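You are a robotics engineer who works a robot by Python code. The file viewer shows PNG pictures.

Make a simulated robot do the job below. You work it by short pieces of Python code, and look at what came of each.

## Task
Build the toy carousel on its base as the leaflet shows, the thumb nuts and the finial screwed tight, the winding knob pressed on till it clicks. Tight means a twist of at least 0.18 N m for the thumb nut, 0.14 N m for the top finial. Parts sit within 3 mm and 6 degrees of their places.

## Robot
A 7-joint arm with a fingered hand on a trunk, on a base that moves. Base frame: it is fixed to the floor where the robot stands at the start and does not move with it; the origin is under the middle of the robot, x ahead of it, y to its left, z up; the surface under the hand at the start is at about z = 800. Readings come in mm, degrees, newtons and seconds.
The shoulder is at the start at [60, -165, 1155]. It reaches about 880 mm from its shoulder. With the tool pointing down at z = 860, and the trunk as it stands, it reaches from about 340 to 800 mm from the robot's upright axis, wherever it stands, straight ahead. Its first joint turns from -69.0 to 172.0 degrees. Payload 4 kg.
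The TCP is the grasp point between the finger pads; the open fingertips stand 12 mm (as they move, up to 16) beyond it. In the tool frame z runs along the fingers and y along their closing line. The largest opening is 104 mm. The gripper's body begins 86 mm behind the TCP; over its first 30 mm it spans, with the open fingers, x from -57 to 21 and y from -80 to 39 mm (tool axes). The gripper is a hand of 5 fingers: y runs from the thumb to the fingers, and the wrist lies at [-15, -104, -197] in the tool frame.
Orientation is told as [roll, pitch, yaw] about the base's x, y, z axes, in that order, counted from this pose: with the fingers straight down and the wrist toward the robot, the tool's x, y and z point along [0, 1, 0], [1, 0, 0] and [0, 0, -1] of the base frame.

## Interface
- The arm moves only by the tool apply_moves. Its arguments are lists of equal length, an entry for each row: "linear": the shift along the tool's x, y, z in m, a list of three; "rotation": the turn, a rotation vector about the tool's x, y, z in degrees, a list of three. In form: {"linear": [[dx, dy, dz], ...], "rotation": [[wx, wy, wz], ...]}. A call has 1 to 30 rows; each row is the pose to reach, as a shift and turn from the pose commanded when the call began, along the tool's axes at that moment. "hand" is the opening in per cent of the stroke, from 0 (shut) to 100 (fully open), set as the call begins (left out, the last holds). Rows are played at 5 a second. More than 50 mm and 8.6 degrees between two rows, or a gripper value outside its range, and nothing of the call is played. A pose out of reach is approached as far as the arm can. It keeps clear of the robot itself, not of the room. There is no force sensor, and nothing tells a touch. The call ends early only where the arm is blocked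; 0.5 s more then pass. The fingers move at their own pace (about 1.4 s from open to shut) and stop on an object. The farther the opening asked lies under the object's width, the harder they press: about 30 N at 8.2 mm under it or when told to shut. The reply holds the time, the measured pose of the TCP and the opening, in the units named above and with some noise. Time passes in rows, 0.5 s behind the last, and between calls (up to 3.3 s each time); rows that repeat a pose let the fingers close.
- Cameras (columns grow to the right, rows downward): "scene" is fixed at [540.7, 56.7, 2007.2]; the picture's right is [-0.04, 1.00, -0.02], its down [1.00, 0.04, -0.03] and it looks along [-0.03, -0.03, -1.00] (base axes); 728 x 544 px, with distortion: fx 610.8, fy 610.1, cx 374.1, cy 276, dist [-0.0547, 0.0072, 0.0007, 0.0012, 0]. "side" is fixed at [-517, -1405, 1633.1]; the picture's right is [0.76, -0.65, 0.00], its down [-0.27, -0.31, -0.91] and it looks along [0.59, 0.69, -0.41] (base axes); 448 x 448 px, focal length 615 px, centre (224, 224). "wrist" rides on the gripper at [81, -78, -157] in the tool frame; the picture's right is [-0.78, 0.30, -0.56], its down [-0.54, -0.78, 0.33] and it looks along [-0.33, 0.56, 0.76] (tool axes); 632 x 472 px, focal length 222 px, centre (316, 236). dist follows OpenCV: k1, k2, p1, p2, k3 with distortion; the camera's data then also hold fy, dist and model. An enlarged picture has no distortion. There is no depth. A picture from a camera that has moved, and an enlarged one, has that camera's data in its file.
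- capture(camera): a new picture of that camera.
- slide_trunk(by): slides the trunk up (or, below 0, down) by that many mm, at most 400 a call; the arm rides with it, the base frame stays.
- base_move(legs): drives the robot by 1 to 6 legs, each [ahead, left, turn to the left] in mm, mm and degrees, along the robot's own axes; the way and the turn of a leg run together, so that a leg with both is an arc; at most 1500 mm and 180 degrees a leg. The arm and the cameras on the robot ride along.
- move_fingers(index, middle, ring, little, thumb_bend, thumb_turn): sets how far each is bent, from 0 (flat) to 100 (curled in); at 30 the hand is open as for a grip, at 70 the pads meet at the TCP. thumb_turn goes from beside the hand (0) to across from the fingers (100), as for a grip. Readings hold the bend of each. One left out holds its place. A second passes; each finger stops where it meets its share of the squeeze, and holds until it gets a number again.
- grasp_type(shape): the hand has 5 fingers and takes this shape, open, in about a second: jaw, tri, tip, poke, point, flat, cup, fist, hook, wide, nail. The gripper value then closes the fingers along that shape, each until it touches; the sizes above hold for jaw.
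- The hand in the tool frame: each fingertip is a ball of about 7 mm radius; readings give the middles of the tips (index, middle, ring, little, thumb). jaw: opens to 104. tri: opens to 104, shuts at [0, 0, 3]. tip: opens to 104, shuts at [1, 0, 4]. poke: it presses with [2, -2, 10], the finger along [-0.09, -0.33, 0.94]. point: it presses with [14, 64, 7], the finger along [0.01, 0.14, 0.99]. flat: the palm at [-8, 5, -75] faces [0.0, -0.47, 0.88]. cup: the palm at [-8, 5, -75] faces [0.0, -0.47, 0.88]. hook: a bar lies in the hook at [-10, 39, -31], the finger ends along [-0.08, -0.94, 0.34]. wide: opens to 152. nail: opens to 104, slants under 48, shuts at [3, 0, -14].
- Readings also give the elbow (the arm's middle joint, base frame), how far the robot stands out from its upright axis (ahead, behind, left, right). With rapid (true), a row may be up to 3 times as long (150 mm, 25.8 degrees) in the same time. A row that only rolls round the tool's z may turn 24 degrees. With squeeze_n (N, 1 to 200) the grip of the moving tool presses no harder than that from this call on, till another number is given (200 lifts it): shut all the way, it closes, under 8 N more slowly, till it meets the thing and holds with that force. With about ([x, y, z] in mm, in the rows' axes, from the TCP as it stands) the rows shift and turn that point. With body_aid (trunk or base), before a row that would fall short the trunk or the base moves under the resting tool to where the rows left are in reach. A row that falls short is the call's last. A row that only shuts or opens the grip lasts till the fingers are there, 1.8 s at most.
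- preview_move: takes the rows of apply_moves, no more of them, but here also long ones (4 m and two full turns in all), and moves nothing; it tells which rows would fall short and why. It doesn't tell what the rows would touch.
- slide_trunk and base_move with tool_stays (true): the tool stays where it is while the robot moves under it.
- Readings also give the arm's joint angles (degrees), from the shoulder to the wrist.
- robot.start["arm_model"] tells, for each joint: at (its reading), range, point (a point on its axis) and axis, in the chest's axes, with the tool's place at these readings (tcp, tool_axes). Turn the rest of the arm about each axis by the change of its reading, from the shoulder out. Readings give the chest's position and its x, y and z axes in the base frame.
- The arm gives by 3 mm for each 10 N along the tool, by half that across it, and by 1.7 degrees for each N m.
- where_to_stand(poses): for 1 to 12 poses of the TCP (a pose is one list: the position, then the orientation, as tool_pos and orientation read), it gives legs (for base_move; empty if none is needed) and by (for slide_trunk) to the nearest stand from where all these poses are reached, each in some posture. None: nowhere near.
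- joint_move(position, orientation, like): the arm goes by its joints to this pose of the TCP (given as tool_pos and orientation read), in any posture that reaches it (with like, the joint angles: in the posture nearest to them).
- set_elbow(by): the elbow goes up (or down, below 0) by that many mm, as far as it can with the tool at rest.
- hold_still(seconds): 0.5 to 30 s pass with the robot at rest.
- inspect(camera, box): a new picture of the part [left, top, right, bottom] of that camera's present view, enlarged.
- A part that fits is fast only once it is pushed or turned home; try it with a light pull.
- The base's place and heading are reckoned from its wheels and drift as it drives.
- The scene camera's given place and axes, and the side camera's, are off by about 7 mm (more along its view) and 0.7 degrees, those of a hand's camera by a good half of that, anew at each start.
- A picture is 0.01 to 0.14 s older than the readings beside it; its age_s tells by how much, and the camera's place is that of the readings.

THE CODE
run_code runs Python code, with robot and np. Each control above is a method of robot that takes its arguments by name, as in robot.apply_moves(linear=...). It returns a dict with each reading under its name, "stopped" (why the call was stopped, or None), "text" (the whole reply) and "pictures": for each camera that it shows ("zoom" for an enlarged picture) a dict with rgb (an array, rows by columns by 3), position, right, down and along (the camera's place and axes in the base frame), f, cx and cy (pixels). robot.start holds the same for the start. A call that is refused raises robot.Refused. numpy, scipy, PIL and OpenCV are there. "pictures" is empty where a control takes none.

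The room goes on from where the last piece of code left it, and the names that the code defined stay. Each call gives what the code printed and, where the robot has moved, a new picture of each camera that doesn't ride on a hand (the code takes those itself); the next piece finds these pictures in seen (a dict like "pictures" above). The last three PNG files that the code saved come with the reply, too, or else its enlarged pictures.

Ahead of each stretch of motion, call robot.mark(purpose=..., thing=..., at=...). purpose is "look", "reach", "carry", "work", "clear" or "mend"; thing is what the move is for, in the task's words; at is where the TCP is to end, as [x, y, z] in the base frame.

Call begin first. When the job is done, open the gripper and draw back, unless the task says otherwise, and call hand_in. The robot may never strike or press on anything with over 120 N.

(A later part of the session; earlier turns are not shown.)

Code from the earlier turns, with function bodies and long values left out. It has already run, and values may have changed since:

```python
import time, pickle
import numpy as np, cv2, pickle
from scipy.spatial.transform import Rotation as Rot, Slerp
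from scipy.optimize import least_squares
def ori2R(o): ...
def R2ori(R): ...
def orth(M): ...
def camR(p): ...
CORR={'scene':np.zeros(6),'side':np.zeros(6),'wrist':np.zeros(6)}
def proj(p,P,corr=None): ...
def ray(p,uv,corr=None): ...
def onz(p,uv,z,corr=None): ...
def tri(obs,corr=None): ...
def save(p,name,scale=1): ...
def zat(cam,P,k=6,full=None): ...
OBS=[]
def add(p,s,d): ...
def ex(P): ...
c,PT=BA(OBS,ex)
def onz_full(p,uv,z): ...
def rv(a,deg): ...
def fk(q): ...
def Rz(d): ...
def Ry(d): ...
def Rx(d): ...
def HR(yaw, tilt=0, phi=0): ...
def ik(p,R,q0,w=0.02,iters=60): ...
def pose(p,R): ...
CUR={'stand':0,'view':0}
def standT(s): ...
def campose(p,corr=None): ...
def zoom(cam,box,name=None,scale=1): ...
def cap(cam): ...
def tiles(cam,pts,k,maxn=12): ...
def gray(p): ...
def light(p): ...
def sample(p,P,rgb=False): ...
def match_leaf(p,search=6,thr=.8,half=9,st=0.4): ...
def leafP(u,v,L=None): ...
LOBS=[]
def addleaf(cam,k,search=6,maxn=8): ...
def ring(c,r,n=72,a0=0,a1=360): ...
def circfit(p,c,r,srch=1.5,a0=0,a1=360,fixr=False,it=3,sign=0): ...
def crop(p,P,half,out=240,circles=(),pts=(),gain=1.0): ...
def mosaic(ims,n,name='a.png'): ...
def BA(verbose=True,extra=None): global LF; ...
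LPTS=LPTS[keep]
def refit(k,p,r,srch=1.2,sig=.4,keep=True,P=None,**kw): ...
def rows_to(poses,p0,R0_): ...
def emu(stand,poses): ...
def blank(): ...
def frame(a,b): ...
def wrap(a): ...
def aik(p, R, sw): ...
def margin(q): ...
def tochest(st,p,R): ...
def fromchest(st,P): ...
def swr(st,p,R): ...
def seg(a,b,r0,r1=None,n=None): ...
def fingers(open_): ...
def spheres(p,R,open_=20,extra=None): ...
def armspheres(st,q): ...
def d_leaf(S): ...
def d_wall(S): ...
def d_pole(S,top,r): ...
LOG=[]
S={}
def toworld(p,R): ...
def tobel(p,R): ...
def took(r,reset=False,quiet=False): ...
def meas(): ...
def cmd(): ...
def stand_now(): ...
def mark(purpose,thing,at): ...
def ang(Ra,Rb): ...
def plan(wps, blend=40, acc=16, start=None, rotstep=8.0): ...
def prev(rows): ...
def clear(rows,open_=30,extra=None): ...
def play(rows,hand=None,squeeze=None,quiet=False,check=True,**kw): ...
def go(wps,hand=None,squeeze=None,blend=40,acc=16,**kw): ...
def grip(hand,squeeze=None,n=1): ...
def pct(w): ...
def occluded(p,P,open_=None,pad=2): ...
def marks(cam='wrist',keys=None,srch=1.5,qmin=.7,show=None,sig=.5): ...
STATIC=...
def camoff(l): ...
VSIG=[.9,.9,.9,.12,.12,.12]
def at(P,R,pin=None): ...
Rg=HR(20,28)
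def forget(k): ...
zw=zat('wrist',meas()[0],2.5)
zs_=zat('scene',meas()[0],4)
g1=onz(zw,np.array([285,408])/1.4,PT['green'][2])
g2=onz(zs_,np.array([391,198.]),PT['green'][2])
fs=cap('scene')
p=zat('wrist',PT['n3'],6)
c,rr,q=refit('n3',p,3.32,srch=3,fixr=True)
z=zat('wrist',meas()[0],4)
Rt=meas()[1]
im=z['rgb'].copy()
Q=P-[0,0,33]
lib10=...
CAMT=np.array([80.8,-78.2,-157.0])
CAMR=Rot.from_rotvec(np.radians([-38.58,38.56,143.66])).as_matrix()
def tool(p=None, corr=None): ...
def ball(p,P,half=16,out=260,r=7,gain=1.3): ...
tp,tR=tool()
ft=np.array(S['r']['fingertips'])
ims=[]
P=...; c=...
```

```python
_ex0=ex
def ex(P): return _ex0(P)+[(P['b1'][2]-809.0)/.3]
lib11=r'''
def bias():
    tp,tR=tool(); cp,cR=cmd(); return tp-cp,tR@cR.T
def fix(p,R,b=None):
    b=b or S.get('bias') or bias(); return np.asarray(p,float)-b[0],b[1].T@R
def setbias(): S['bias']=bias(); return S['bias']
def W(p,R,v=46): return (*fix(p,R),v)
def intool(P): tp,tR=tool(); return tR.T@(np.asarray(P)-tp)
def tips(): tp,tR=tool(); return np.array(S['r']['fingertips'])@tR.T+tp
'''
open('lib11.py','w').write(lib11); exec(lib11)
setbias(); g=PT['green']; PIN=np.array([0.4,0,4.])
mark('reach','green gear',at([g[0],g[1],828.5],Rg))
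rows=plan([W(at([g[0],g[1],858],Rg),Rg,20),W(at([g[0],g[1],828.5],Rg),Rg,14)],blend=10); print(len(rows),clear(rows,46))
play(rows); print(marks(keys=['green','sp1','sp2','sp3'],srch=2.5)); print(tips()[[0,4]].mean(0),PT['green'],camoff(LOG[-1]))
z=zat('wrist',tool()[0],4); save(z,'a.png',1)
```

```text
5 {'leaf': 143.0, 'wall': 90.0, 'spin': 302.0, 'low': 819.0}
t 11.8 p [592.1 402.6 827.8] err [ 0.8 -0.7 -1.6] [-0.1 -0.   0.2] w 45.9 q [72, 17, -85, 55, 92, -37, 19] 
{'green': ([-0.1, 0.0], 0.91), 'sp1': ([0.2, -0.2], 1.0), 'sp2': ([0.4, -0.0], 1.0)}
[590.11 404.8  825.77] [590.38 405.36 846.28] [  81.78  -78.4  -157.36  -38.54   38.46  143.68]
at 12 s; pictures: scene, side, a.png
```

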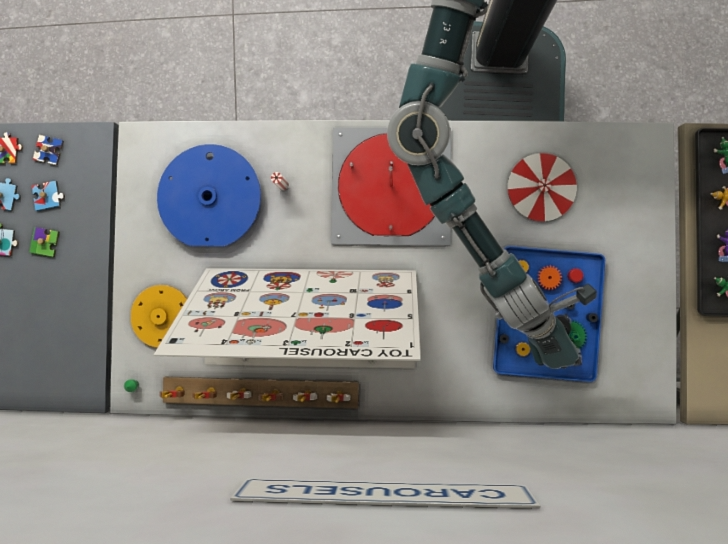

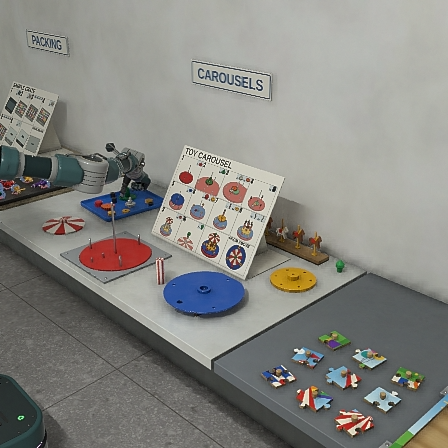

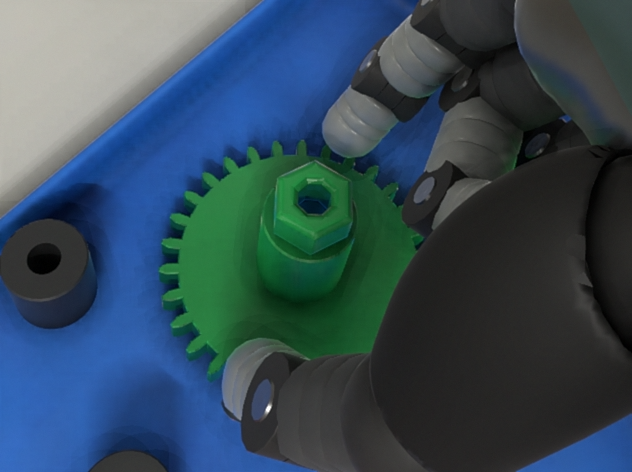

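```python
t1=tool()[0]
mark('reach','green gear',tool()[0])
grip(0,10); print(tool()[0]-t1,tool()[0]-cmd()[0],camoff(LOG[-1]),S['r']['fingertips'])
zw=zat('wrist',tool()[0],4); zs_=zat('scene',PT['green'],6)
for p in (zw,zs_): print(circfit(p,PT['green'],3.39,2.5,fixr=True,it=4))
c=circfit(zw,PT['green'],3.39,2.5,fixr=True,it=4)[0]; HOLD=intool(c); print(HOLD)
mosaic([crop(p,c-[0,0,15],45,400,circles=[(c,3.39),(c-[0,0,33.5],31.5)]) for p in (zw,zs_,zat('side',c,6))],3)
```

```text
t 13.9 p [592.1 402.4 827.6] err [ 0.8 -0.9 -1.8] [-0.1  0.1  0.2] w 14.7 q [72, 17, -85, 55, 92, -37, 19] 
[-0.01 -0.28 -0.26] [ 0.16 -0.43 -1.13] [  81.96  -78.62 -157.11  -38.68   38.51  143.62] [[0.1, 13.9, 4.0], [-8.0, -2.9, -52.6], [-25.0, -6.8, -60.4], [-35.4, -8.0, -65.4], [-0.2, -13.6, 2.8]]
(array([590.65, 405.36, 846.28]), 3.39, 0.8823529411764706)
(array([590.81, 405.17, 846.28]), 3.39, 0.7411764705882353)
[ 10.74   0.16 -14.73]
at 14 s; pictures: scene, side, a.png
```

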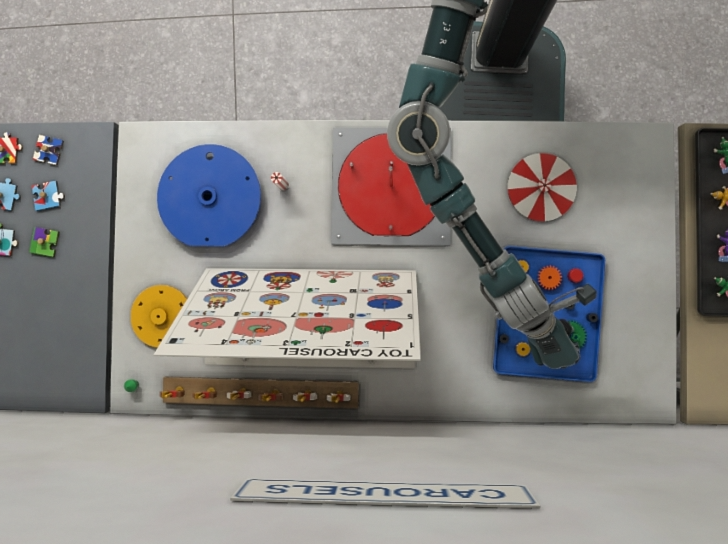

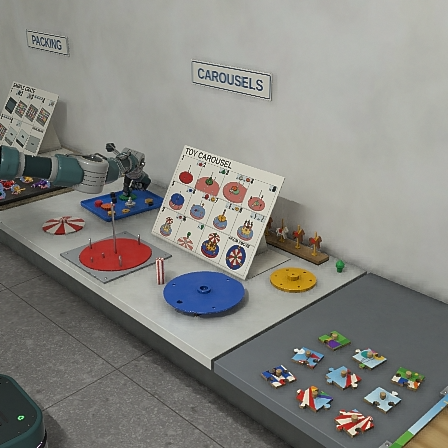

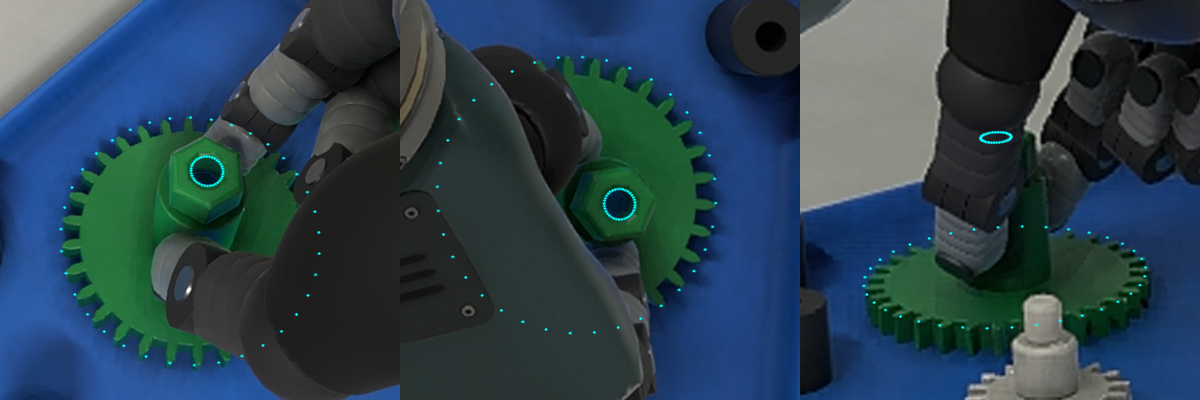

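```python
ZW0=zw; AXT=tool()[1].T@np.array([0,0,1.])
cd=circfit(zw,c-[0,0,33.5],26.2,1.5,a0=60,a1=240); print('disc',cd,c); HOLD2=intool(cd[0]); RD=cd[1]
def held(H=None): tp,tR=tool(); return tp+tR@(HOLD if H is None else H)
def upright(R,ax=None):
    a=R@(AXT if ax is None else ax); v=np.cross(a,[0,0,1.]); return Rot.from_rotvec(v).as_matrix()@R
S['bias']=(np.array([0,0,-.5]),np.eye(3))
Rp=upright(HR(0,28)); sp=PT['spin']; hov=np.array([sp[0],sp[1],sp[2]+10+38.5])-Rp@HOLD
mark('carry','green gear',hov)
cp,cR=cmd()
rows=plan([(cp+[0,0,60],cR,25),([400,220,hov[2]+5],Rp),W(hov,Rp,40)],blend=[35,90]); print(len(rows),prev(rows),clear(rows,20,extra=np.array([[*(HOLD-AXT*30),32]])))
print(clear([(hov-[0,0,d],Rp) for d in range(0,175,5)],16))
play(rows,check=False); print(tool()[0]-cmd()[0])
zw=zat('wrist',tool()[0],4); zs_=zat('scene',held(),6); zd=zat('side',held()-[0,0,30],6)
for p in (zw,zs_): print(circfit(p,held(),3.39,2.5,fixr=True,it=4),held())
print(circfit(zw,held(HOLD2),RD,1.5,a0=40,a1=220),held(HOLD2))
c=held(); mosaic([crop(p,c-[0,0,20],50,420,circles=[(c,3.39),(c-[0,0,33.5],30.3)],pts=[sp]) for p in (zw,zs_,zd)],3)
```

```text
disc (array([590.76, 405.22, 812.78]), np.float64(27.252369951835338), 0.9821428571428571) [590.65 405.36 846.28]
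16 every row is in reach {'leaf': 131.0, 'wall': 113.0, 'spin': -16.0, 'low': 797.0}
{'leaf': 135.0, 'wall': 421.0, 'spin': 4.0, 'low': 824.0}
t 17.6 p [ 310.7   37.5 1005.9] err [-2.2  0.2  1. ] [ 0.2 -0.1  0.2] w 13.1 q [87, 102, -83, 125, 101, -48, 30] 
[-2.15  1.82  0.35]
(array([ 311.15,   41.89, 1023.35]), 3.39, 0.9444444444444444) [ 310.87   41.61 1023.35]
(array([ 311.1 ,   42.16, 1023.35]), 3.39, 0.5) [ 310.87   41.61 1023.35]
(array([310.23,  42.07, 989.85]), np.float64(26.627654439236615), 0.8225806451612904) [311.02  41.58 989.85]
at 18 s; pictures: scene, side, a.png
```

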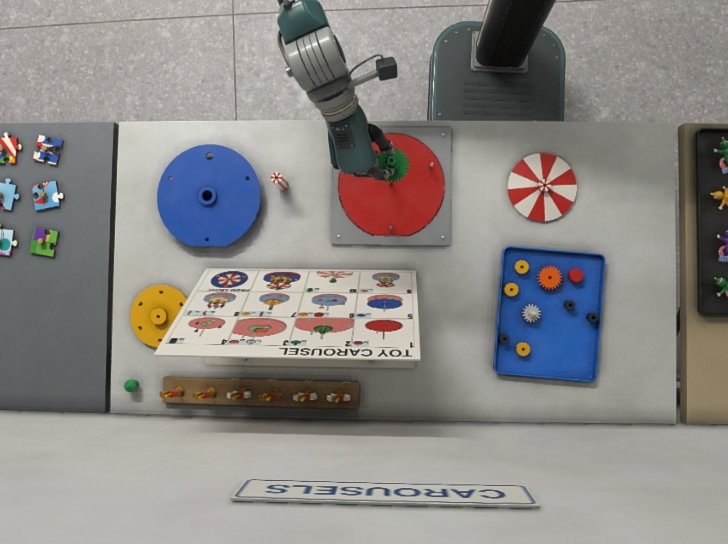

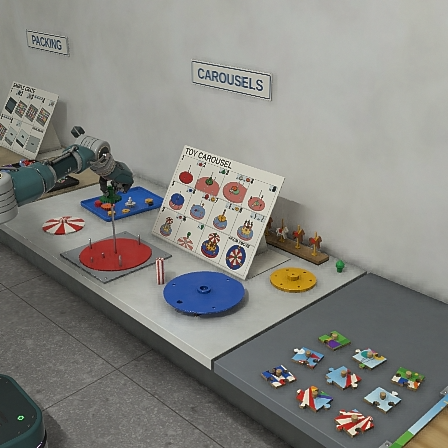

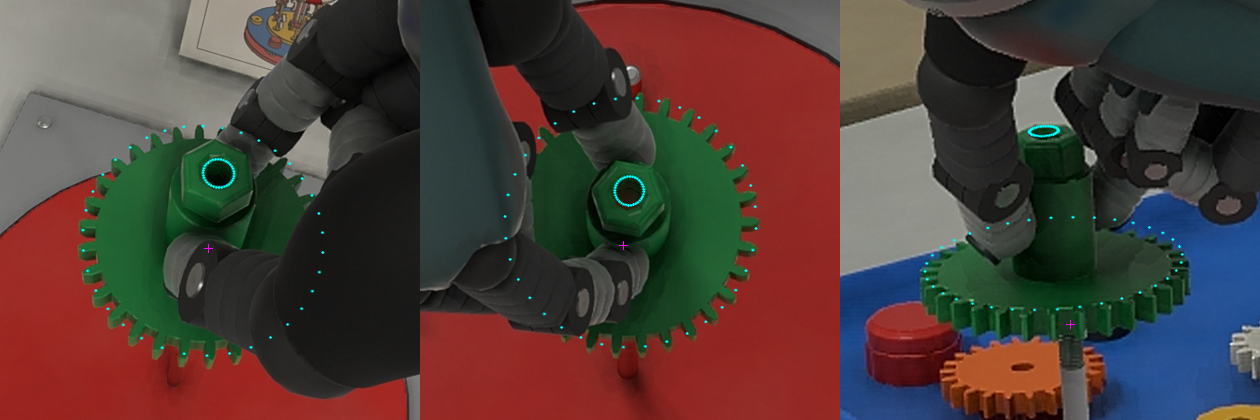

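```python
print(S['r']['fingertips'],S['r']['bend'],LOG[-2]['r']['bend'])
lib12=r'''
from scipy.optimize import minimize
from scipy.ndimage import distance_transform_edt as edt
def axR(a,b): return Rot.from_rotvec(np.radians([a,b,0])).as_matrix()
def circ(r,n=32,ph=0): a=np.radians(ph+np.arange(n)*360/n); return np.c_[r*np.cos(a),r*np.sin(a)]
def gearo(n,rr,rt,w0=.27,w1=.11):
    o=[]
    for i in range(n):
        for da,r in((-w0,rr),(-w1,rt),(w1,rt),(w0,rr)): a=2*np.pi*(i+da)/n; o.append([r*np.cos(a),r*np.sin(a)])
    return np.array(o)
def sil(p,model,T,R,box,ss=2):
    x0,y0,x1,y1=box; im=np.zeros(((y1-y0)*ss,(x1-x0)*ss),np.uint8)
    for o,za,zb in model:
        A=((proj(p,np.c_[o,np.full(len(o),za)]@R.T+T)-[x0,y0])*ss-.5)*16; B=((proj(p,np.c_[o,np.full(len(o),zb)]@R.T+T)-[x0,y0])*ss-.5)*16
        A=A.astype(np.int32); B=B.astype(np.int32); cv2.fillPoly(im,[A],255,8,4); cv2.fillPoly(im,[B],255,8,4)
        for q in np.stack([A,np.roll(A,1,0),np.roll(B,1,0),B],1): cv2.fillConvexPoly(im,q,255,8,4)
    return cv2.resize(im,(x1-x0,y1-y0),interpolation=cv2.INTER_AREA).astype(np.float32)/255
def hsv(p): return cv2.cvtColor(cv2.GaussianBlur(p['rgb'],(0,0),.6),cv2.COLOR_RGB2HSV).astype(int).transpose(2,0,1)
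def handmask(p,pad=2):
    t,R=campose(p); tp,tR=tool(); X=spheres(tp,tR,S['r']['grip_width']); m=np.zeros(p['rgb'].shape[:2],np.uint8)
    for x in X:
        d=((x[:3]-t)@R)[2]
        if d>45: u=proj(p,x[:3]); cv2.circle(m,(int(u[0]),int(u[1])),int((x[3]+pad)*p['f']/d),1,-1)
    return m>0
def silfit(pics,masks,model,T,ab=(0,0),ph=None,free=(1,1,1,1,1,1),pri=None,rad=45,period=None):
    D=[]
    for p,(fg,bg) in zip(pics,masks):
        t,R=campose(p); c=proj(p,T-[0,0,rad*.3]); s=rad*p['f']/((T-t)@R)[2]; H,Wd=fg.shape
        b=[int(max(c[0]-s,0)),int(max(c[1]-s,0)),int(min(c[0]+s,Wd)),int(min(c[1]+s,H))]
        D.append((p,b,fg[b[1]:b[3],b[0]:b[2]].astype(np.float32),(fg|bg)[b[1]:b[3],b[0]:b[2]].astype(np.float32),rad/s))
    def pose_(x): return x[:3],axR(x[3],x[4])@Rz(x[5])
    def res(x,sg):
        r=[]
        for p,b,fg,ok,mm in D:
            e=cv2.GaussianBlur((sil(p,model,*pose_(x),b)-fg)*ok,(0,0),sg/mm); r.append(e[::2,::2].ravel()*mm*2)
        return np.concatenate(r+([pri(x)] if pri else []))
    x=np.r_[T,ab,ph or 0.].astype(float); fr=np.where(free)[0]; st=np.array([.25,.25,.25,.6,.6,.6])
    for sg in (2.,1.,.5,.35):
        if period and sg in(1.,):
            c=[np.sum(res(x+[0,0,0,0,0,d],.5)**2) for d in np.arange(0,period,period/8)]; x[5]+=np.argmin(c)*period/8
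        for it in range(4):
            r=res(x,sg); J=np.stack([(res(x+np.eye(6)[j]*st[j],sg)-res(x-np.eye(6)[j]*st[j],sg))/(2*st[j]) for j in fr],1)
            dx=np.linalg.solve(J.T@J+.02*np.eye(len(fr)),-J.T@r); x[fr]+=np.clip(dx,-5,5)
    ims=[]
    for p,b,fg,ok,mm in D:
        im=p['rgb'][b[1]:b[3],b[0]:b[2]].copy(); im[ok==0]//=2; im=cv2.resize(im,None,fx=380/im.shape[1],fy=380/im.shape[1],interpolation=cv2.INTER_CUBIC); s=cv2.resize(sil(p,model,*pose_(x),b),im.shape[1::-1])>.5
        im[s^(cv2.erode(s.astype(np.uint8),np.ones((2,2)))>0)]=(255,0,255); ims.append(im)
    return x,float(np.sum(res(x,.35)**2)),ims
'''
open('lib12.py','w').write(lib12); exec(lib12)
def mgreen(p):
    h,s,v=hsv(p); fg=(h>45)&(h<78)&(s>110); bg=~fg&~(handmask(p,3)&((s<120)|((h>78)&(h<100))))
    return fg,bg
x,e,ims=silfit([ZW0],[(lambda h,s,v:((h>45)&(h<80)&(s>100),(h>=80)&(s>150)&(h>98)))(*hsv(ZW0))],[(gearo(32,27.2,30.8),-33,-38.5)],PT['green']+[.3,0,0],free=(1,1,1,0,0,1),period=11.25); print(x,e)
MG=[(gearo(32,27.2,30.8),-33+x[2]-PT['green'][2],-38.5+x[2]-PT['green'][2]),(circ(9.6),-10,-34),(circ(7.8),0,-10)]
x,e,ims2=silfit([zw,zs_,zd],[mgreen(p) for p in (zw,zs_,zd)],MG,held(),(0,6),period=11.25); print(x,e,held())
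mosaic(ims+ims2,4)
```

```text
[[0.1, 13.9, 4.0], [-8.5, -2.3, -58.2], [-25.1, -4.4, -65.0], [-37.4, -6.0, -71.7], [-0.2, -13.6, 2.8]] [64.0, 100.0, 100.0, 100.0, 65.0, 100.0] [64.0, 96.0, 98.0, 99.0, 65.0, 100.0]
[590.51 403.32 851.27   0.     0.     3.05] 40.26564840156027
[ 310.79   39.62 1017.04    0.02    1.35    2.38] 373.3617314516123 [ 310.87   41.61 1023.35]
at 18 s; pictures: a.png
```

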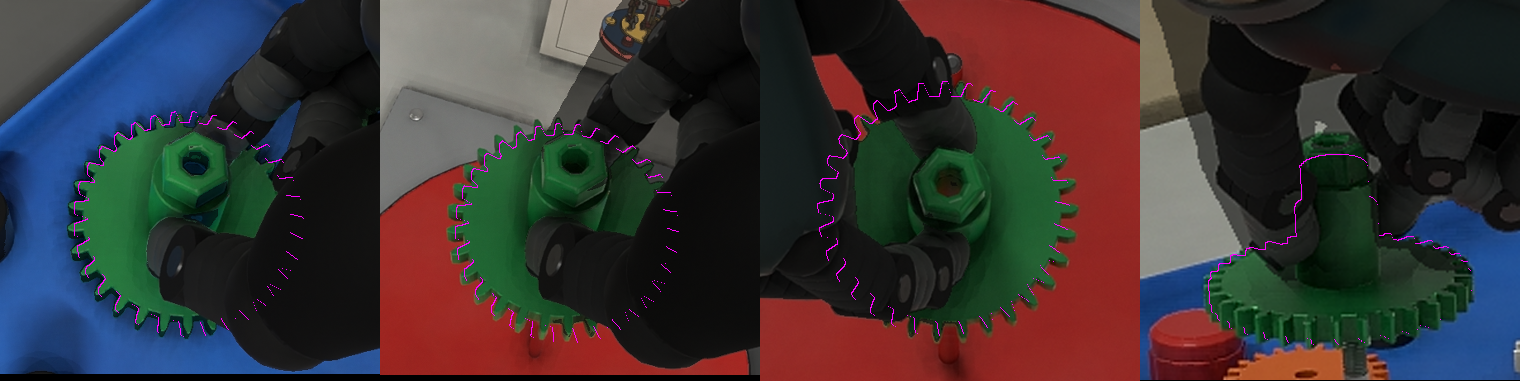

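```python
def polar(p,c,mask,r0,r1,R=np.eye(3)):
    a=np.radians(np.arange(720)/2); rr=np.arange(r0,r1,.1); P=c+np.stack([rr[None]*np.cos(a)[:,None],rr[None]*np.sin(a)[:,None],0*rr[None]*a[:,None]],-1)@R.T
    uv=(proj(p,P)-.5).astype(np.float32); return r0+cv2.remap(mask.astype(np.float32),uv[...,0],uv[...,1],cv2.INTER_LINEAR).sum(1)*.1
def teeth(prof,sel=slice(None)):
    a=np.radians(np.arange(720)/2)[sel]; q=prof[sel]-prof[sel].mean(); F=[np.sum(q*np.exp(1j*n*a)) for n in range(8,45)]; n=int(np.argmax(np.abs(F)))+8
    return n,round(np.degrees(np.angle(F[n-8]))/n,1),np.percentile(prof[sel],[10,97]).round(1),round(float(np.mean(prof[sel]>np.percentile(prof[sel],[10,97]).mean())),2)
p=zat('scene',PT['orange'],6); h,s,v=hsv(p); print('orange',teeth(polar(p,PT['orange'],((h<20)|(h>172))&(s>120),16,28)))
p=zat('scene',PT['white'],6); h,s,v=hsv(p); print('white',teeth(polar(p,PT['white']-[0,0,21.5],(s<90)&(v>90),10,22)))
print('green',teeth(polar(zs_,held()-[0,0,34.5],mgreen(zs_)[0],22,36),slice(60,300)))
h,s,v=hsv(ZW0); print('green0',teeth(polar(ZW0,PT['green']+[.3,0,-34.5],(h>45)&(h<80)&(s>100),22,36),slice(100,380)))
blank()
```

```text
orange (22, np.float64(-1.1), array([19.7, 24. ]), 0.49)
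white (16, np.float64(-3.5), array([13.4, 18.3]), 0.43)
green (29, np.float64(-6.0), array([26.7, 31.1]), 0.35)
green0 (30, np.float64(5.1), array([27.2, 31.5]), 0.43)
at 18 s; pictures: a.png
```

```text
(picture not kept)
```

```python
def gearo(n,rr,rt,w0=.24,w1=.10):
    o=[]
    for i in range(n):
        for da,r in((-w0,rr),(-w0*.85,(rr+rt)/2),(-w1,rt),(w1,rt),(w0*.85,(rr+rt)/2),(w0,rr)): a=2*np.pi*(i+da)/n; o.append([r*np.cos(a),r*np.sin(a)])
    return np.array(o)
zw2=zat('wrist',held()-[0,0,20],4)
for dz in (33.5,34.5):
    MG=[(gearo(30,27.4,31.8),-dz,-dz-5.5),(circ(9.6),-10,-34),(circ(8.2),0,-10)]
    x,e,ims2=silfit([zw2,zs_,zd],[mgreen(p) for p in (zw2,zs_,zd)],MG,held(),(0,2),period=12); print(dz,x,e,held())
cw=circfit(zw2,held(),3.39,1.5,fixr=True)[0]; cd_=circfit(zd,held(),3.39,1.5,fixr=True); cs=circfit(zs_,held(),3.39,1.5,fixr=True)[0]
print(tri([(zw2,proj(zw2,cw)),(zd,proj(zd,cd_[0])),(zs_,proj(zs_,cs))]),cd_)
print(addleaf('wrist',3),marks(srch=2))
mosaic(ims2,3)
```

```text
33.5 [ 311.87   41.06 1021.8    -0.32    1.75    9.53] 287.04254009072866 [ 310.87   41.61 1023.35]
34.5 [ 311.94   41.06 1022.79   -0.31    1.81   -2.46] 288.1188528672273 [ 310.87   41.61 1023.35]
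[ 311.03   42.09 1023.08] (array([ 310.29,   41.32, 1023.35]), 3.39, 0.4642857142857143)
230 {'orange': ([-0.1, 0.4], 0.73), 'sp1': ([-0.2, 0.7], 1.0), 'sp2': ([-0.2, 0.6], 0.99), 'sp3': ([0.4, 1.1], 0.97), 'n1': ([-0.1, 0.3], 1.0), 'n2': ([0.1, 0.6], 1.0), 'n3': ([0.2, 1.0], 0.96), 'plat': ([2.0, 0.5], 0.93), 'green': ([0.6, -0.5], 0.35)}
at 18 s; pictures: a.png
```

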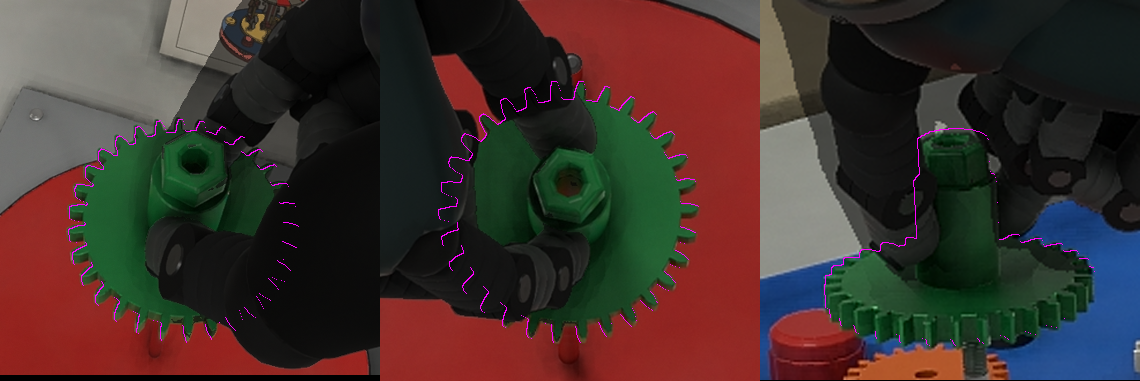

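```python
STATIC.pop('green',None); BA(2)
def flat(p,H,ax,half=36,st=.12):
    tp,tR=tool(p); e1=np.cross([0,1,0],ax); e1/=np.linalg.norm(e1); e2=np.cross(ax,e1); g=np.arange(-half,half,st); U,V=np.meshgrid(g,g)
    return sample(p,(H+U[...,None]*e1+V[...,None]*e2)@tR.T+tp,rgb=True),e1,e2
H2=HOLD-AXT*34
A,e1,e2=flat(ZW0,H2,AXT); B,_,_=flat(zw,H2,AXT); print(tool()[1]@e1,tool()[1]@e2)
def gn(A): A=A.astype(float); g=np.clip(A[...,1]-np.maximum(A[...,0],A[...,2]),0,None); return (g/np.percentile(g,97)).clip(0,1).astype(np.float32)
a,b=gn(A),gn(B)
mosaic([A,B,(np.stack([a,b,b],-1)*255).astype(np.uint8)],3)
print(PT['spin'],held())
```

```text
rms 0.46 it 2
scene [ 5.6  -3.14 -5.2   0.47 -0.68 -0.77]
side [-3.94 -0.48  9.51  0.39  0.31 -0.04]
wrist [ 2.66  0.18  1.17  0.02 -0.43 -0.03]
('stand', 1) [-1.19  5.34 -0.14 -0.    0.    0.36]
('view', 0) [ 0.09 -0.21  0.41 -0.   -0.04  0.01]
('view', 2) [-0.17  0.23 -0.7   0.03  0.02  0.02]
('view', 3) [-0.05  0.14 -0.04  0.01  0.01  0.01]
('view', 4) [ 0.53 -0.06 -0.37 -0.04 -0.05  0.07]
('view', 5) [-0.16 -0.06  0.43  0.01  0.01 -0.01]
('view', 7) [-0.12 -0.25  0.15  0.03  0.07 -0.08]
[ 0. -1. -0.] [1. 0. 0.]
[313.52  40.37 973.92] [ 310.68   41.13 1023.43]
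at 18 s; pictures: a.png
```

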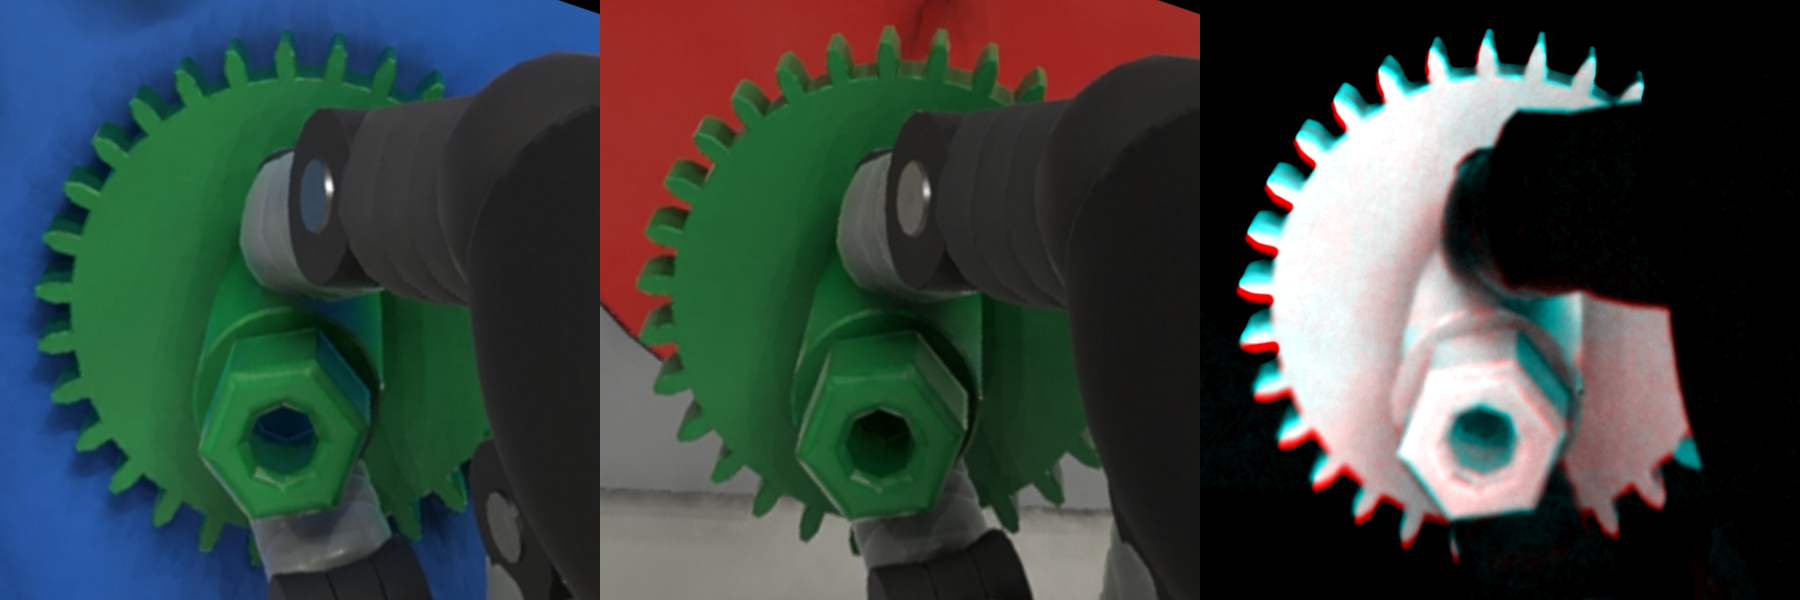

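```python
tp,tR=tool(); top=np.array([310.95,41.75,1023.3]); bot=np.array([310.3,41.75,1023.3-39.5])
HOLD=intool(top); HB=intool(bot); AXT=(HOLD-HB)/np.linalg.norm(HOLD-HB)
def aim(Pbot,R=None,H=None,v=10):
    R=upright(tool()[1] if R is None else R); return W(np.asarray(Pbot)-R@(HB if H is None else H),R,v)
setbias(); sp=PT['spin']
w=aim(sp+[0,0,3]); mark('carry','green gear',w[0]); go([w])
print(held(HB)-sp,tool()[0]-cmd()[0])
zs_=zat('scene',held(),6); zd=zat('side',held()-[0,0,30],6); c=held()
print(circfit(zs_,c,3.39,1.2,fixr=True),c)
mosaic([crop(zs_,c,14,300,circles=[(c,3.39)],gain=1.5),crop(zd,held(HB),36,400,circles=[(held(HB),31.8)],pts=[sp,sp-[0,0,12]])],2)
```

```text
t 18.2 p [315.   37.  998.6] err [-0.9  1.3  0.5] [0.2 0.  0.2] w 13.1 q [86, 102, -84, 125, 100, -46, 29] 
[ 0.8  -0.41  3.74] [-1.62  1.2   1.16]
(array([ 314.61,   40.44, 1017.17]), 3.39, 0.5151515151515151) [ 314.45   40.1  1017.17]
at 18 s; pictures: scene, side, a.png
```

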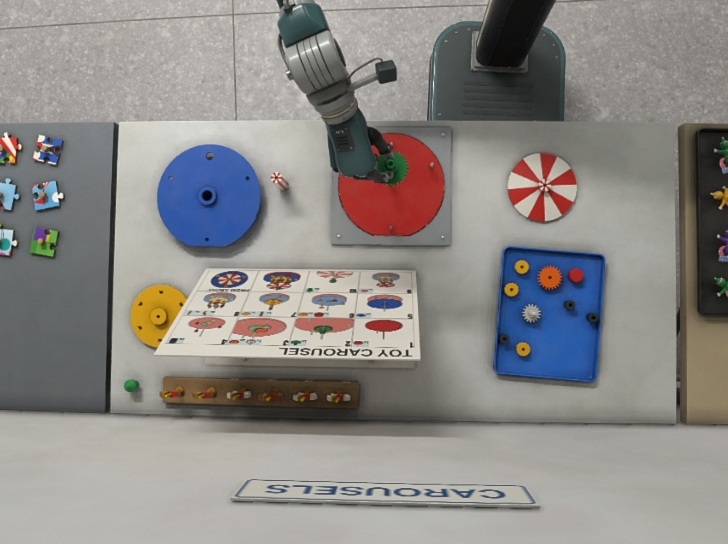

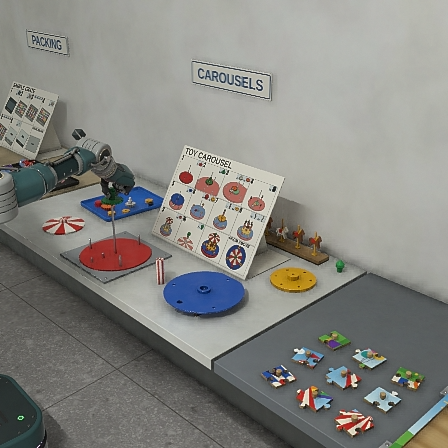

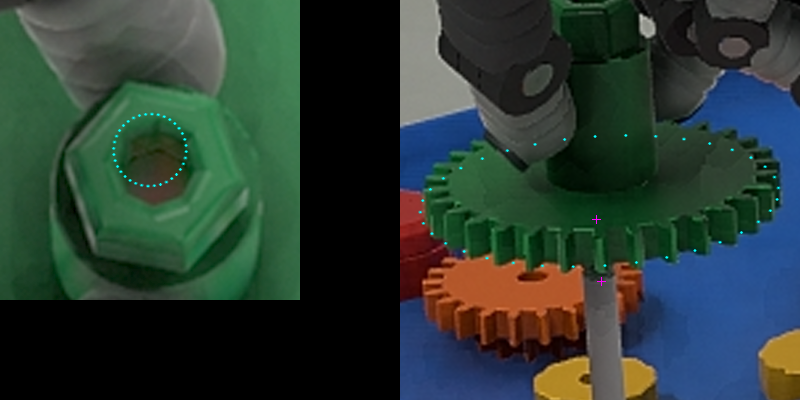

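```python
def mg(p):
    h,s,v=hsv(p); fg=(h>35)&(h<80)&(s>90); bg=((h<10)|(h>170))&(s>120); k=np.ones((3,3),np.uint8)
    edge=(cv2.dilate(fg.astype(np.uint8),k)>0)&(cv2.dilate(bg.astype(np.uint8),k)>0)&~fg&~bg
    g=p['rgb'][...,1].astype(int)>p['rgb'][...,0]*.8
    return fg|(edge&g),bg|(edge&~g)
MG=[(gearo(30,27.4,31.8),-34,-39.5),(circ(9.6),-10,-34),(circ(8.2),0,-10)]
zw=zat('wrist',held()-[0,0,20],4); out=[]
for p in (zs_,zw):
    x,e,im=silfit([p],[mg(p)],MG,held(),(0,0),period=12,free=(1,1,0,0,0,1)); print(p['cam'],x,round(e),held(HB),sp); out+=im
mosaic(out,2)
```

```text
scene [ 315.51   40.15 1017.17    0.      0.     -2.36] 12 [314.32  39.96 977.67] [313.52  40.37 973.92]
wrist [ 314.85   39.59 1017.17    0.      0.     -2.42] 3 [314.32  39.96 977.67] [313.52  40.37 973.92]
at 18 s; pictures: a.png
```

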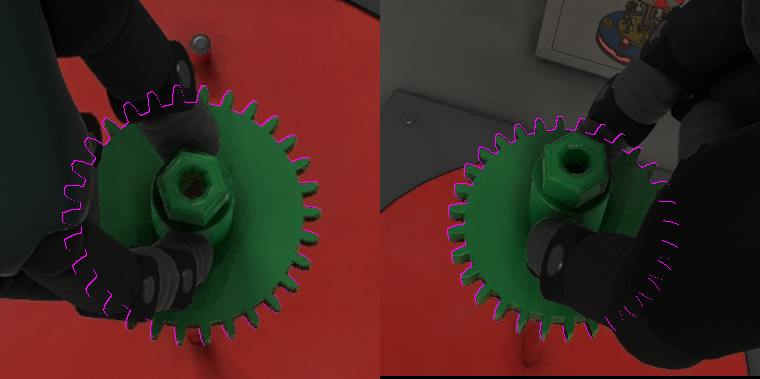

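```python
top=np.array([315.7,40.5,1017.17]); bot=np.array([315.15,40.2,977.67])
HOLD=intool(top); HB=intool(bot); AXT=(HOLD-HB)/np.linalg.norm(HOLD-HB); setbias()
w1=aim(sp+[0,0,1.5],v=3); w2=aim(sp+[0,0,-9],v=3); mark('carry','green gear',w2[0]); go([w1,w2],blend=1)
print(held(HB)-sp,tool()[0]-cmd()[0],S['bias'][0])
zw=zat('wrist',held()-[0,0,20],4); zs_=zat('scene',held(),6); out=[]
for p in (zs_,zw):
    x,e,im=silfit([p],[mg(p)],MG,held(),(0,0),period=12,free=(1,1,0,0,0,1)); print(p['cam'],x,round(e)); out+=im
mosaic(out+[crop(zat('side',held()-[0,0,30],6),held(HB),40,380,circles=[(held(HB),31.8)])],3)
```

```text
t 20.3 p [315.2  36.2 984.9] err [ 1.3  0.5 -0.4] [-0.1  0.3  0.4] w 13.2 q [85, 102, -86, 125, 99, -43, 28] 
[ 2.72 -1.3  -8.35] [1.13 0.05 1.84] [-1.62  1.2   1.16]
scene [ 314.39   40.19 1005.08    0.      0.     -2.97] 14
wrist [ 314.92   38.96 1005.08    0.      0.     -2.97] 2
at 20 s; pictures: scene, side, a.png
```

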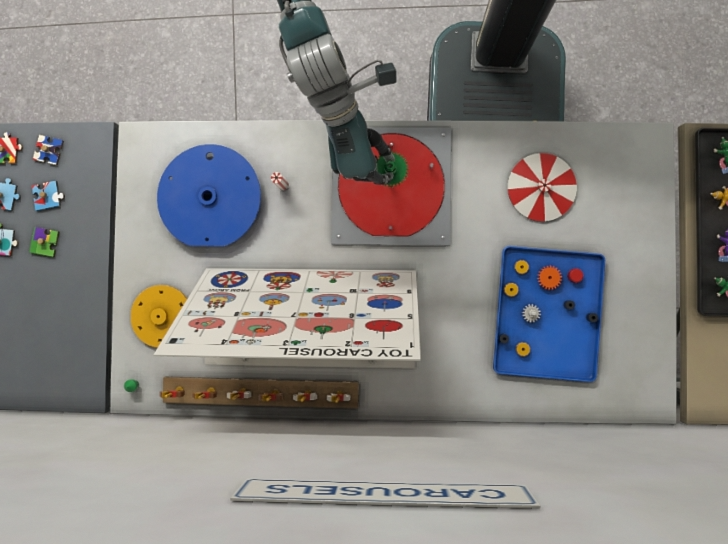

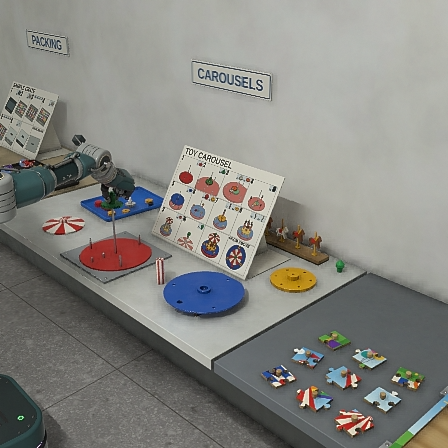

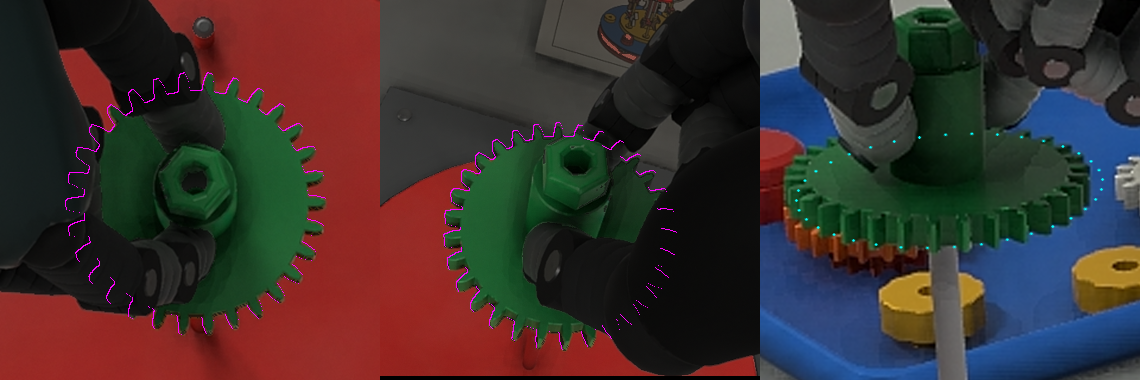

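```python
lib13=r'''
def locate(k=3,maxn=4,keys=None,srch=2.5,verbose=True,leaf=True):
    v=CUR['view']; LOBS[:]=[l for l in LOBS if not(l[0]['cam']=='wrist' and l[0]['view']==v)]
    n=addleaf('wrist',k,maxn=maxn) if leaf else 0
    def solve():
        L=[l for l in LOBS if l[0]['cam']=='wrist' and l[0]['view']==v]; O=[o for o in OBS if o[1]['cam']=='wrist' and o[1].get('view')==v and o[0] in PT]
        def res(x):
            c=dict(CORR); c[('view',v)]=x
            return np.concatenate([x/VSIG]+[(proj(p,leafP(LPTS[i,0],LPTS[i,1]),c)-uv).ravel()/.7 for p,i,uv in L]+[(proj(o[1],PT[o[0]],c)-o[2])/max(o[3],.7) for o in O])
        s=least_squares(res,CORR.get(('view',v),np.zeros(6)),loss='soft_l1'); CORR[('view',v)]=s.x; return s,len(O)
    solve(); m=marks(keys=keys,srch=srch) if STATIC else {}; s,no=solve()
    tp,tR=tool(); cp,cR=cmd(); c0=dict(CORR); c0[('view',v)]=np.zeros(6)
    sd=np.sqrt(np.diag(np.linalg.inv(s.jac.T@s.jac)))[:3]
    LOG[-1]['true']=(tp,tR)
    if verbose: print('loc n',n,no,'rms %.2f'%np.sqrt(np.mean(s.fun**2)),'sd',sd.round(1),'true-cmd',(tp-cp).round(1),np.degrees(Rot.from_matrix(tR@cR.T).as_rotvec()).round(1),'true-cam',(tp-tool(corr=c0)[0]).round(1),'true-read',(tp-meas()[0]).round(1))
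    return m
'''
open('lib13.py','w').write(lib13); exec(lib13)
t0=time.time(); print(locate()); print(time.time()-t0)
print(held(HB)-sp)
for l in LOG:
    if ('view',l['view']) in CORR:
        tp,tR=tool(l['cam']); c0=dict(CORR); c0[('view',l['view'])]=np.zeros(6)
        print(l['view'],(tp-toworld(*l['cmd'])[0]).round(1),(tp-tool(l['cam'],c0)[0]).round(1),(tp-toworld(l['r']['tool_pos'],np.eye(3))[0]).round(1))
blank()
```

```text
loc n 212 8 rms 0.16 sd [0.2 0.1 0.2] true-cmd [1.  1.6 0.4] [-0.2  0.3  0.3] true-cam [-0.2  1.6 -1.5] true-read [-0.3  1.1  0.8]
{'orange': ([-0.1, -0.0], 0.75), 'sp1': ([-0.1, -0.0], 0.96), 'sp2': ([-0.1, -0.0], 0.98), 'sp3': ([0.1, 0.1], 0.99), 'n1': ([-0.2, -0.2], 0.99), 'n2': ([-0.0, -0.0], 1.0), 'n3': ([0.0, 0.1], 0.94), 'plat': ([0.1, 0.0], 0.94)}
7.621949195861816
[ 2.52  0.29 -9.83]
2 [ 0.  -0.2  1.2] [-0.2  0.3 -0.8] [ 0.  -0.2  1.2]
3 [-0.1  0.   0.1] [-0.1  0.2 -0. ] [ 0.  -0.9 -0.1]
4 [0.1 0.1 2.1] [ 0.6 -0.1 -0.3] [ 0.4  0.7 -0.5]
5 [-0.  -0.2 -0.4] [-0.2 -0.1  0.4] [-0.8  0.5  1.1]
7 [-2.5  1.5  0.4] [-0.3 -0.3  0.1] [-0.3  1.3 -0.6]
9 [1.  1.6 0.4] [-0.2  1.6 -1.5] [-0.3  1.1  0.8]
at 20 s; pictures: a.png
```

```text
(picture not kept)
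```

```python
t1=tool()[0]
took(robot.hold_still(seconds=0.6)); locate(); print(tool()[0]-t1,held(HB)-sp)
zs_=zat('scene',held(),6); x,e,im=silfit([zs_],[mg(zs_)],MG,held(),(0,0),period=12,free=(1,1,0,0,0,1)); print(x)
blank()
```

```text
t 20.9 p [315.4  35.9 985.1] err [ 1.5  0.2 -0.2] [-0.1  0.3  0.3] w 13.2 q [85, 102, -86, 125, 99, -43, 28] 
loc n 211 8 rms 0.15 sd [0.2 0.1 0.2] true-cmd [1.2 1.1 0.5] [-0.2  0.3  0.3] true-cam [-0.2  1.3 -1.5] true-read [-0.2  0.9  0.8]
[ 0.25 -0.5   0.19] [ 2.77 -0.19 -9.64]
[ 314.24   40.14 1003.79    0.      0.     -2.97]
at 21 s; pictures: scene, side, a.png
```

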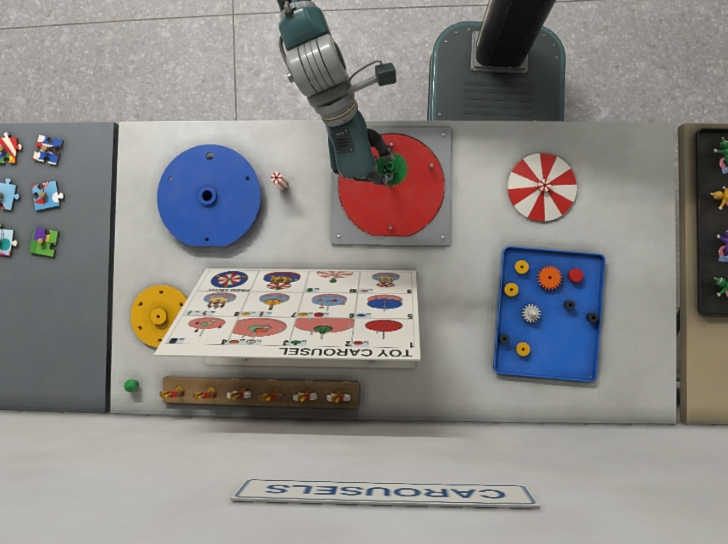

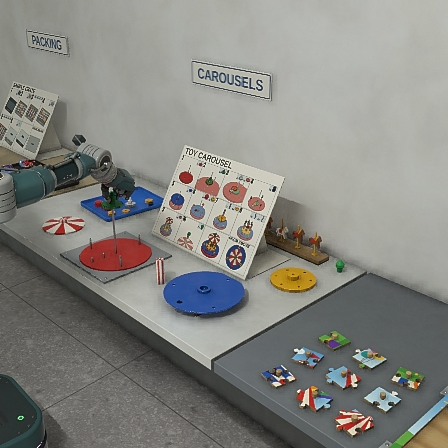

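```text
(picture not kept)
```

```python
S['bias']=(np.array([.8,1.0,.4]),bias()[1])
zb=PT['spinfoot'][2]; print(zb)
ws=[aim([sp[0],sp[1],950],v=5),aim([sp[0],sp[1],925],v=9),aim([sp[0],sp[1],zb+4],v=16)]
mark('carry','green gear',ws[-1][0]); rows=plan(ws,blend=5,acc=5); print(len(rows)); play(rows); locate(); print(held(HB)-[sp[0],sp[1],zb])
zw=zat('wrist',held()-[0,0,20],4); zs_=zat('scene',held(),6); out=[]
for p in (zs_,zw):
    x,e,im=silfit([p],[mg(p)],MG,held(),(0,0),period=12,free=(1,1,0,0,0,1)); print(p['cam'],x,round(e)); out+=im
mosaic(out+[crop(zat('side',held()-[0,0,10],6),held(HB)+[0,0,15],50,380,circles=[(held(HB),31.8)])],3)
```

```text
811.7894664754253
15
t 24.4 p [312.   36.1 837.4] err [0.5 0.2 0.4] [ 0.2 -0.1  0.2] w 12.8 q [71, 96, -102, 118, 91, -16, 23] 
loc n 116 5 rms 0.19 sd [0.1 0.1 0.2] true-cmd [0.4 0.3 0.7] [ 0.1 -0.1  0.3] true-cam [ 0.6  1.2 -0.7] true-read [-0.1  0.1  0.3]
[-0.31 -0.55  4.35]
scene [312.26  39.11 855.64   0.     0.    -0.83] 22
wrist [312.4   39.19 855.64   0.     0.    -1.15] 24
at 24 s; pictures: scene, side, a.png
```

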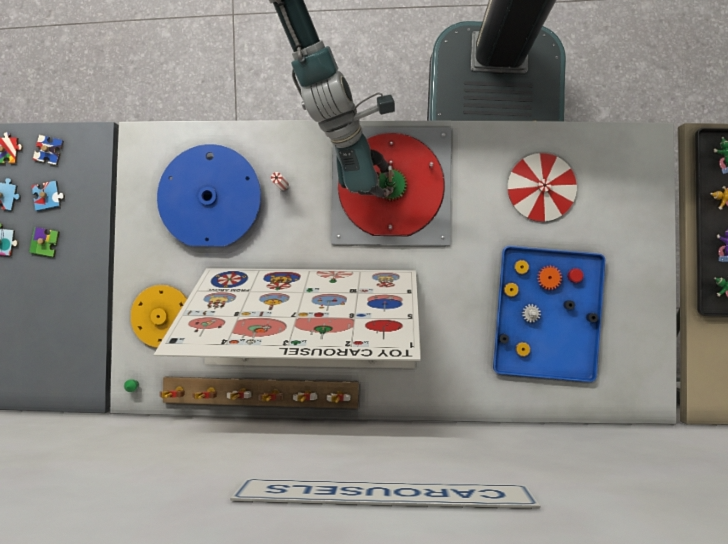

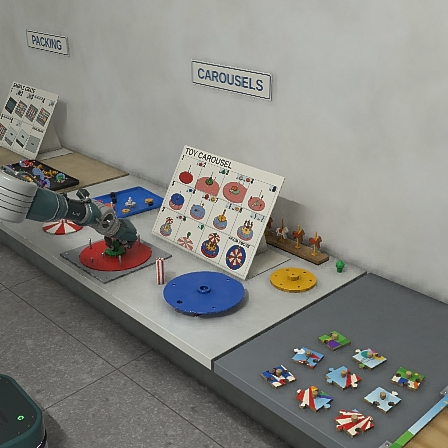

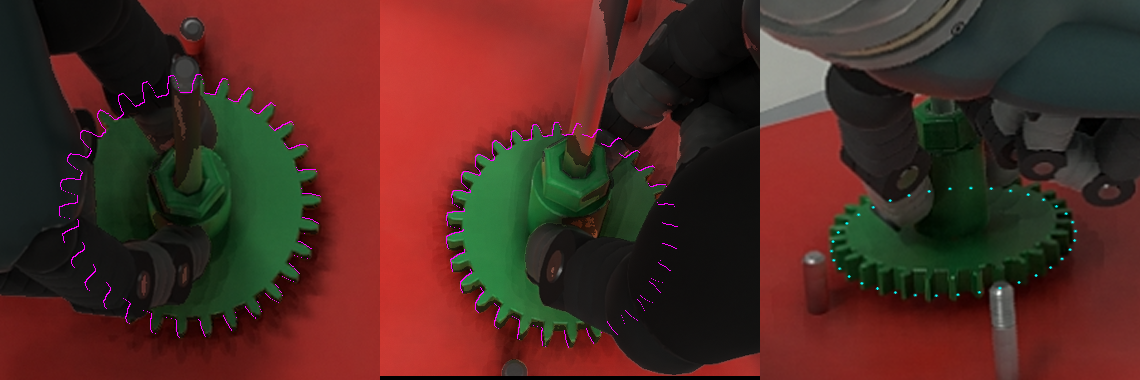

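```python
cp,cR=cmd(); mark('carry','green gear',cp-[0,0,5.5]); go([(cp+[-.5,-.4,-5.5],cR,3)]); locate(); print(held(HB)-[sp[0],sp[1],zb])
mark('clear','green gear',cmd()[0]); grip(pct(42))
fs=cap('scene'); ims=[]
for k,r in dict(spin=2.4,pinO=3,pinW=3,studL=2.3,studF=2.3).items():
    p=zat('scene',PT[k],6,fs); c,rr,q=circfit(p,PT[k],r,1.2,fixr=True); print(k,(c-PT[k])[:2],round(q,2),end=' | '); ims.append(crop(p,PT[k],8,150,circles=[(PT[k],r)],gain=1.3))
mosaic(ims,5,'b.png')
zs_=zat('scene',held(),6); zw=zat('wrist',held()-[0,0,20],4); zd=zat('side',held()-[0,0,10],6)
T0=np.array([312.5,39.3,zb+39.5]); x,e,im=silfit([zs_,zw,zd],[mg(p) for p in(zs_,zw,zd)],MG,T0,(0,0),period=12,free=(1,1,1,0,0,1)); print(x,e); mosaic(im,3)
```

```text
t 25.0 p [312.3  36.  832.8] err [1.3 0.5 1.3] [ 0.3 -0.2  0.2] w 12.8 q [71, 96, -102, 118, 91, -15, 22] 
loc n 116 5 rms 0.16 sd [0.1 0.1 0.2] true-cmd [1.  0.5 1.7] [ 0.2 -0.2  0.3] true-cam [-0.1  0.3  0.4] true-read [-0.2 -0.   0.4]
[-0.12 -0.79 -0.12]
t 27.2 p [310.8  35.2 831.5] err [-0.2 -0.3  0. ] [ 0.2 -0.1  0.2] w 39.9 q [70, 96, -102, 118, 91, -15, 22] 
spin [ 0.31 -0.18] 0.57 | pinO [-0.29 -1.04] 0.64 | pinW [-0.81 -0.75] 0.64 | studL [-0.12 -0.17] 0.53 | studF [0.8  0.56] 0.62 | [312.38  38.91 851.56   0.     0.    -1.33] 94.76101267624838
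at 27 s; pictures: scene, side, b.png, a.png
```

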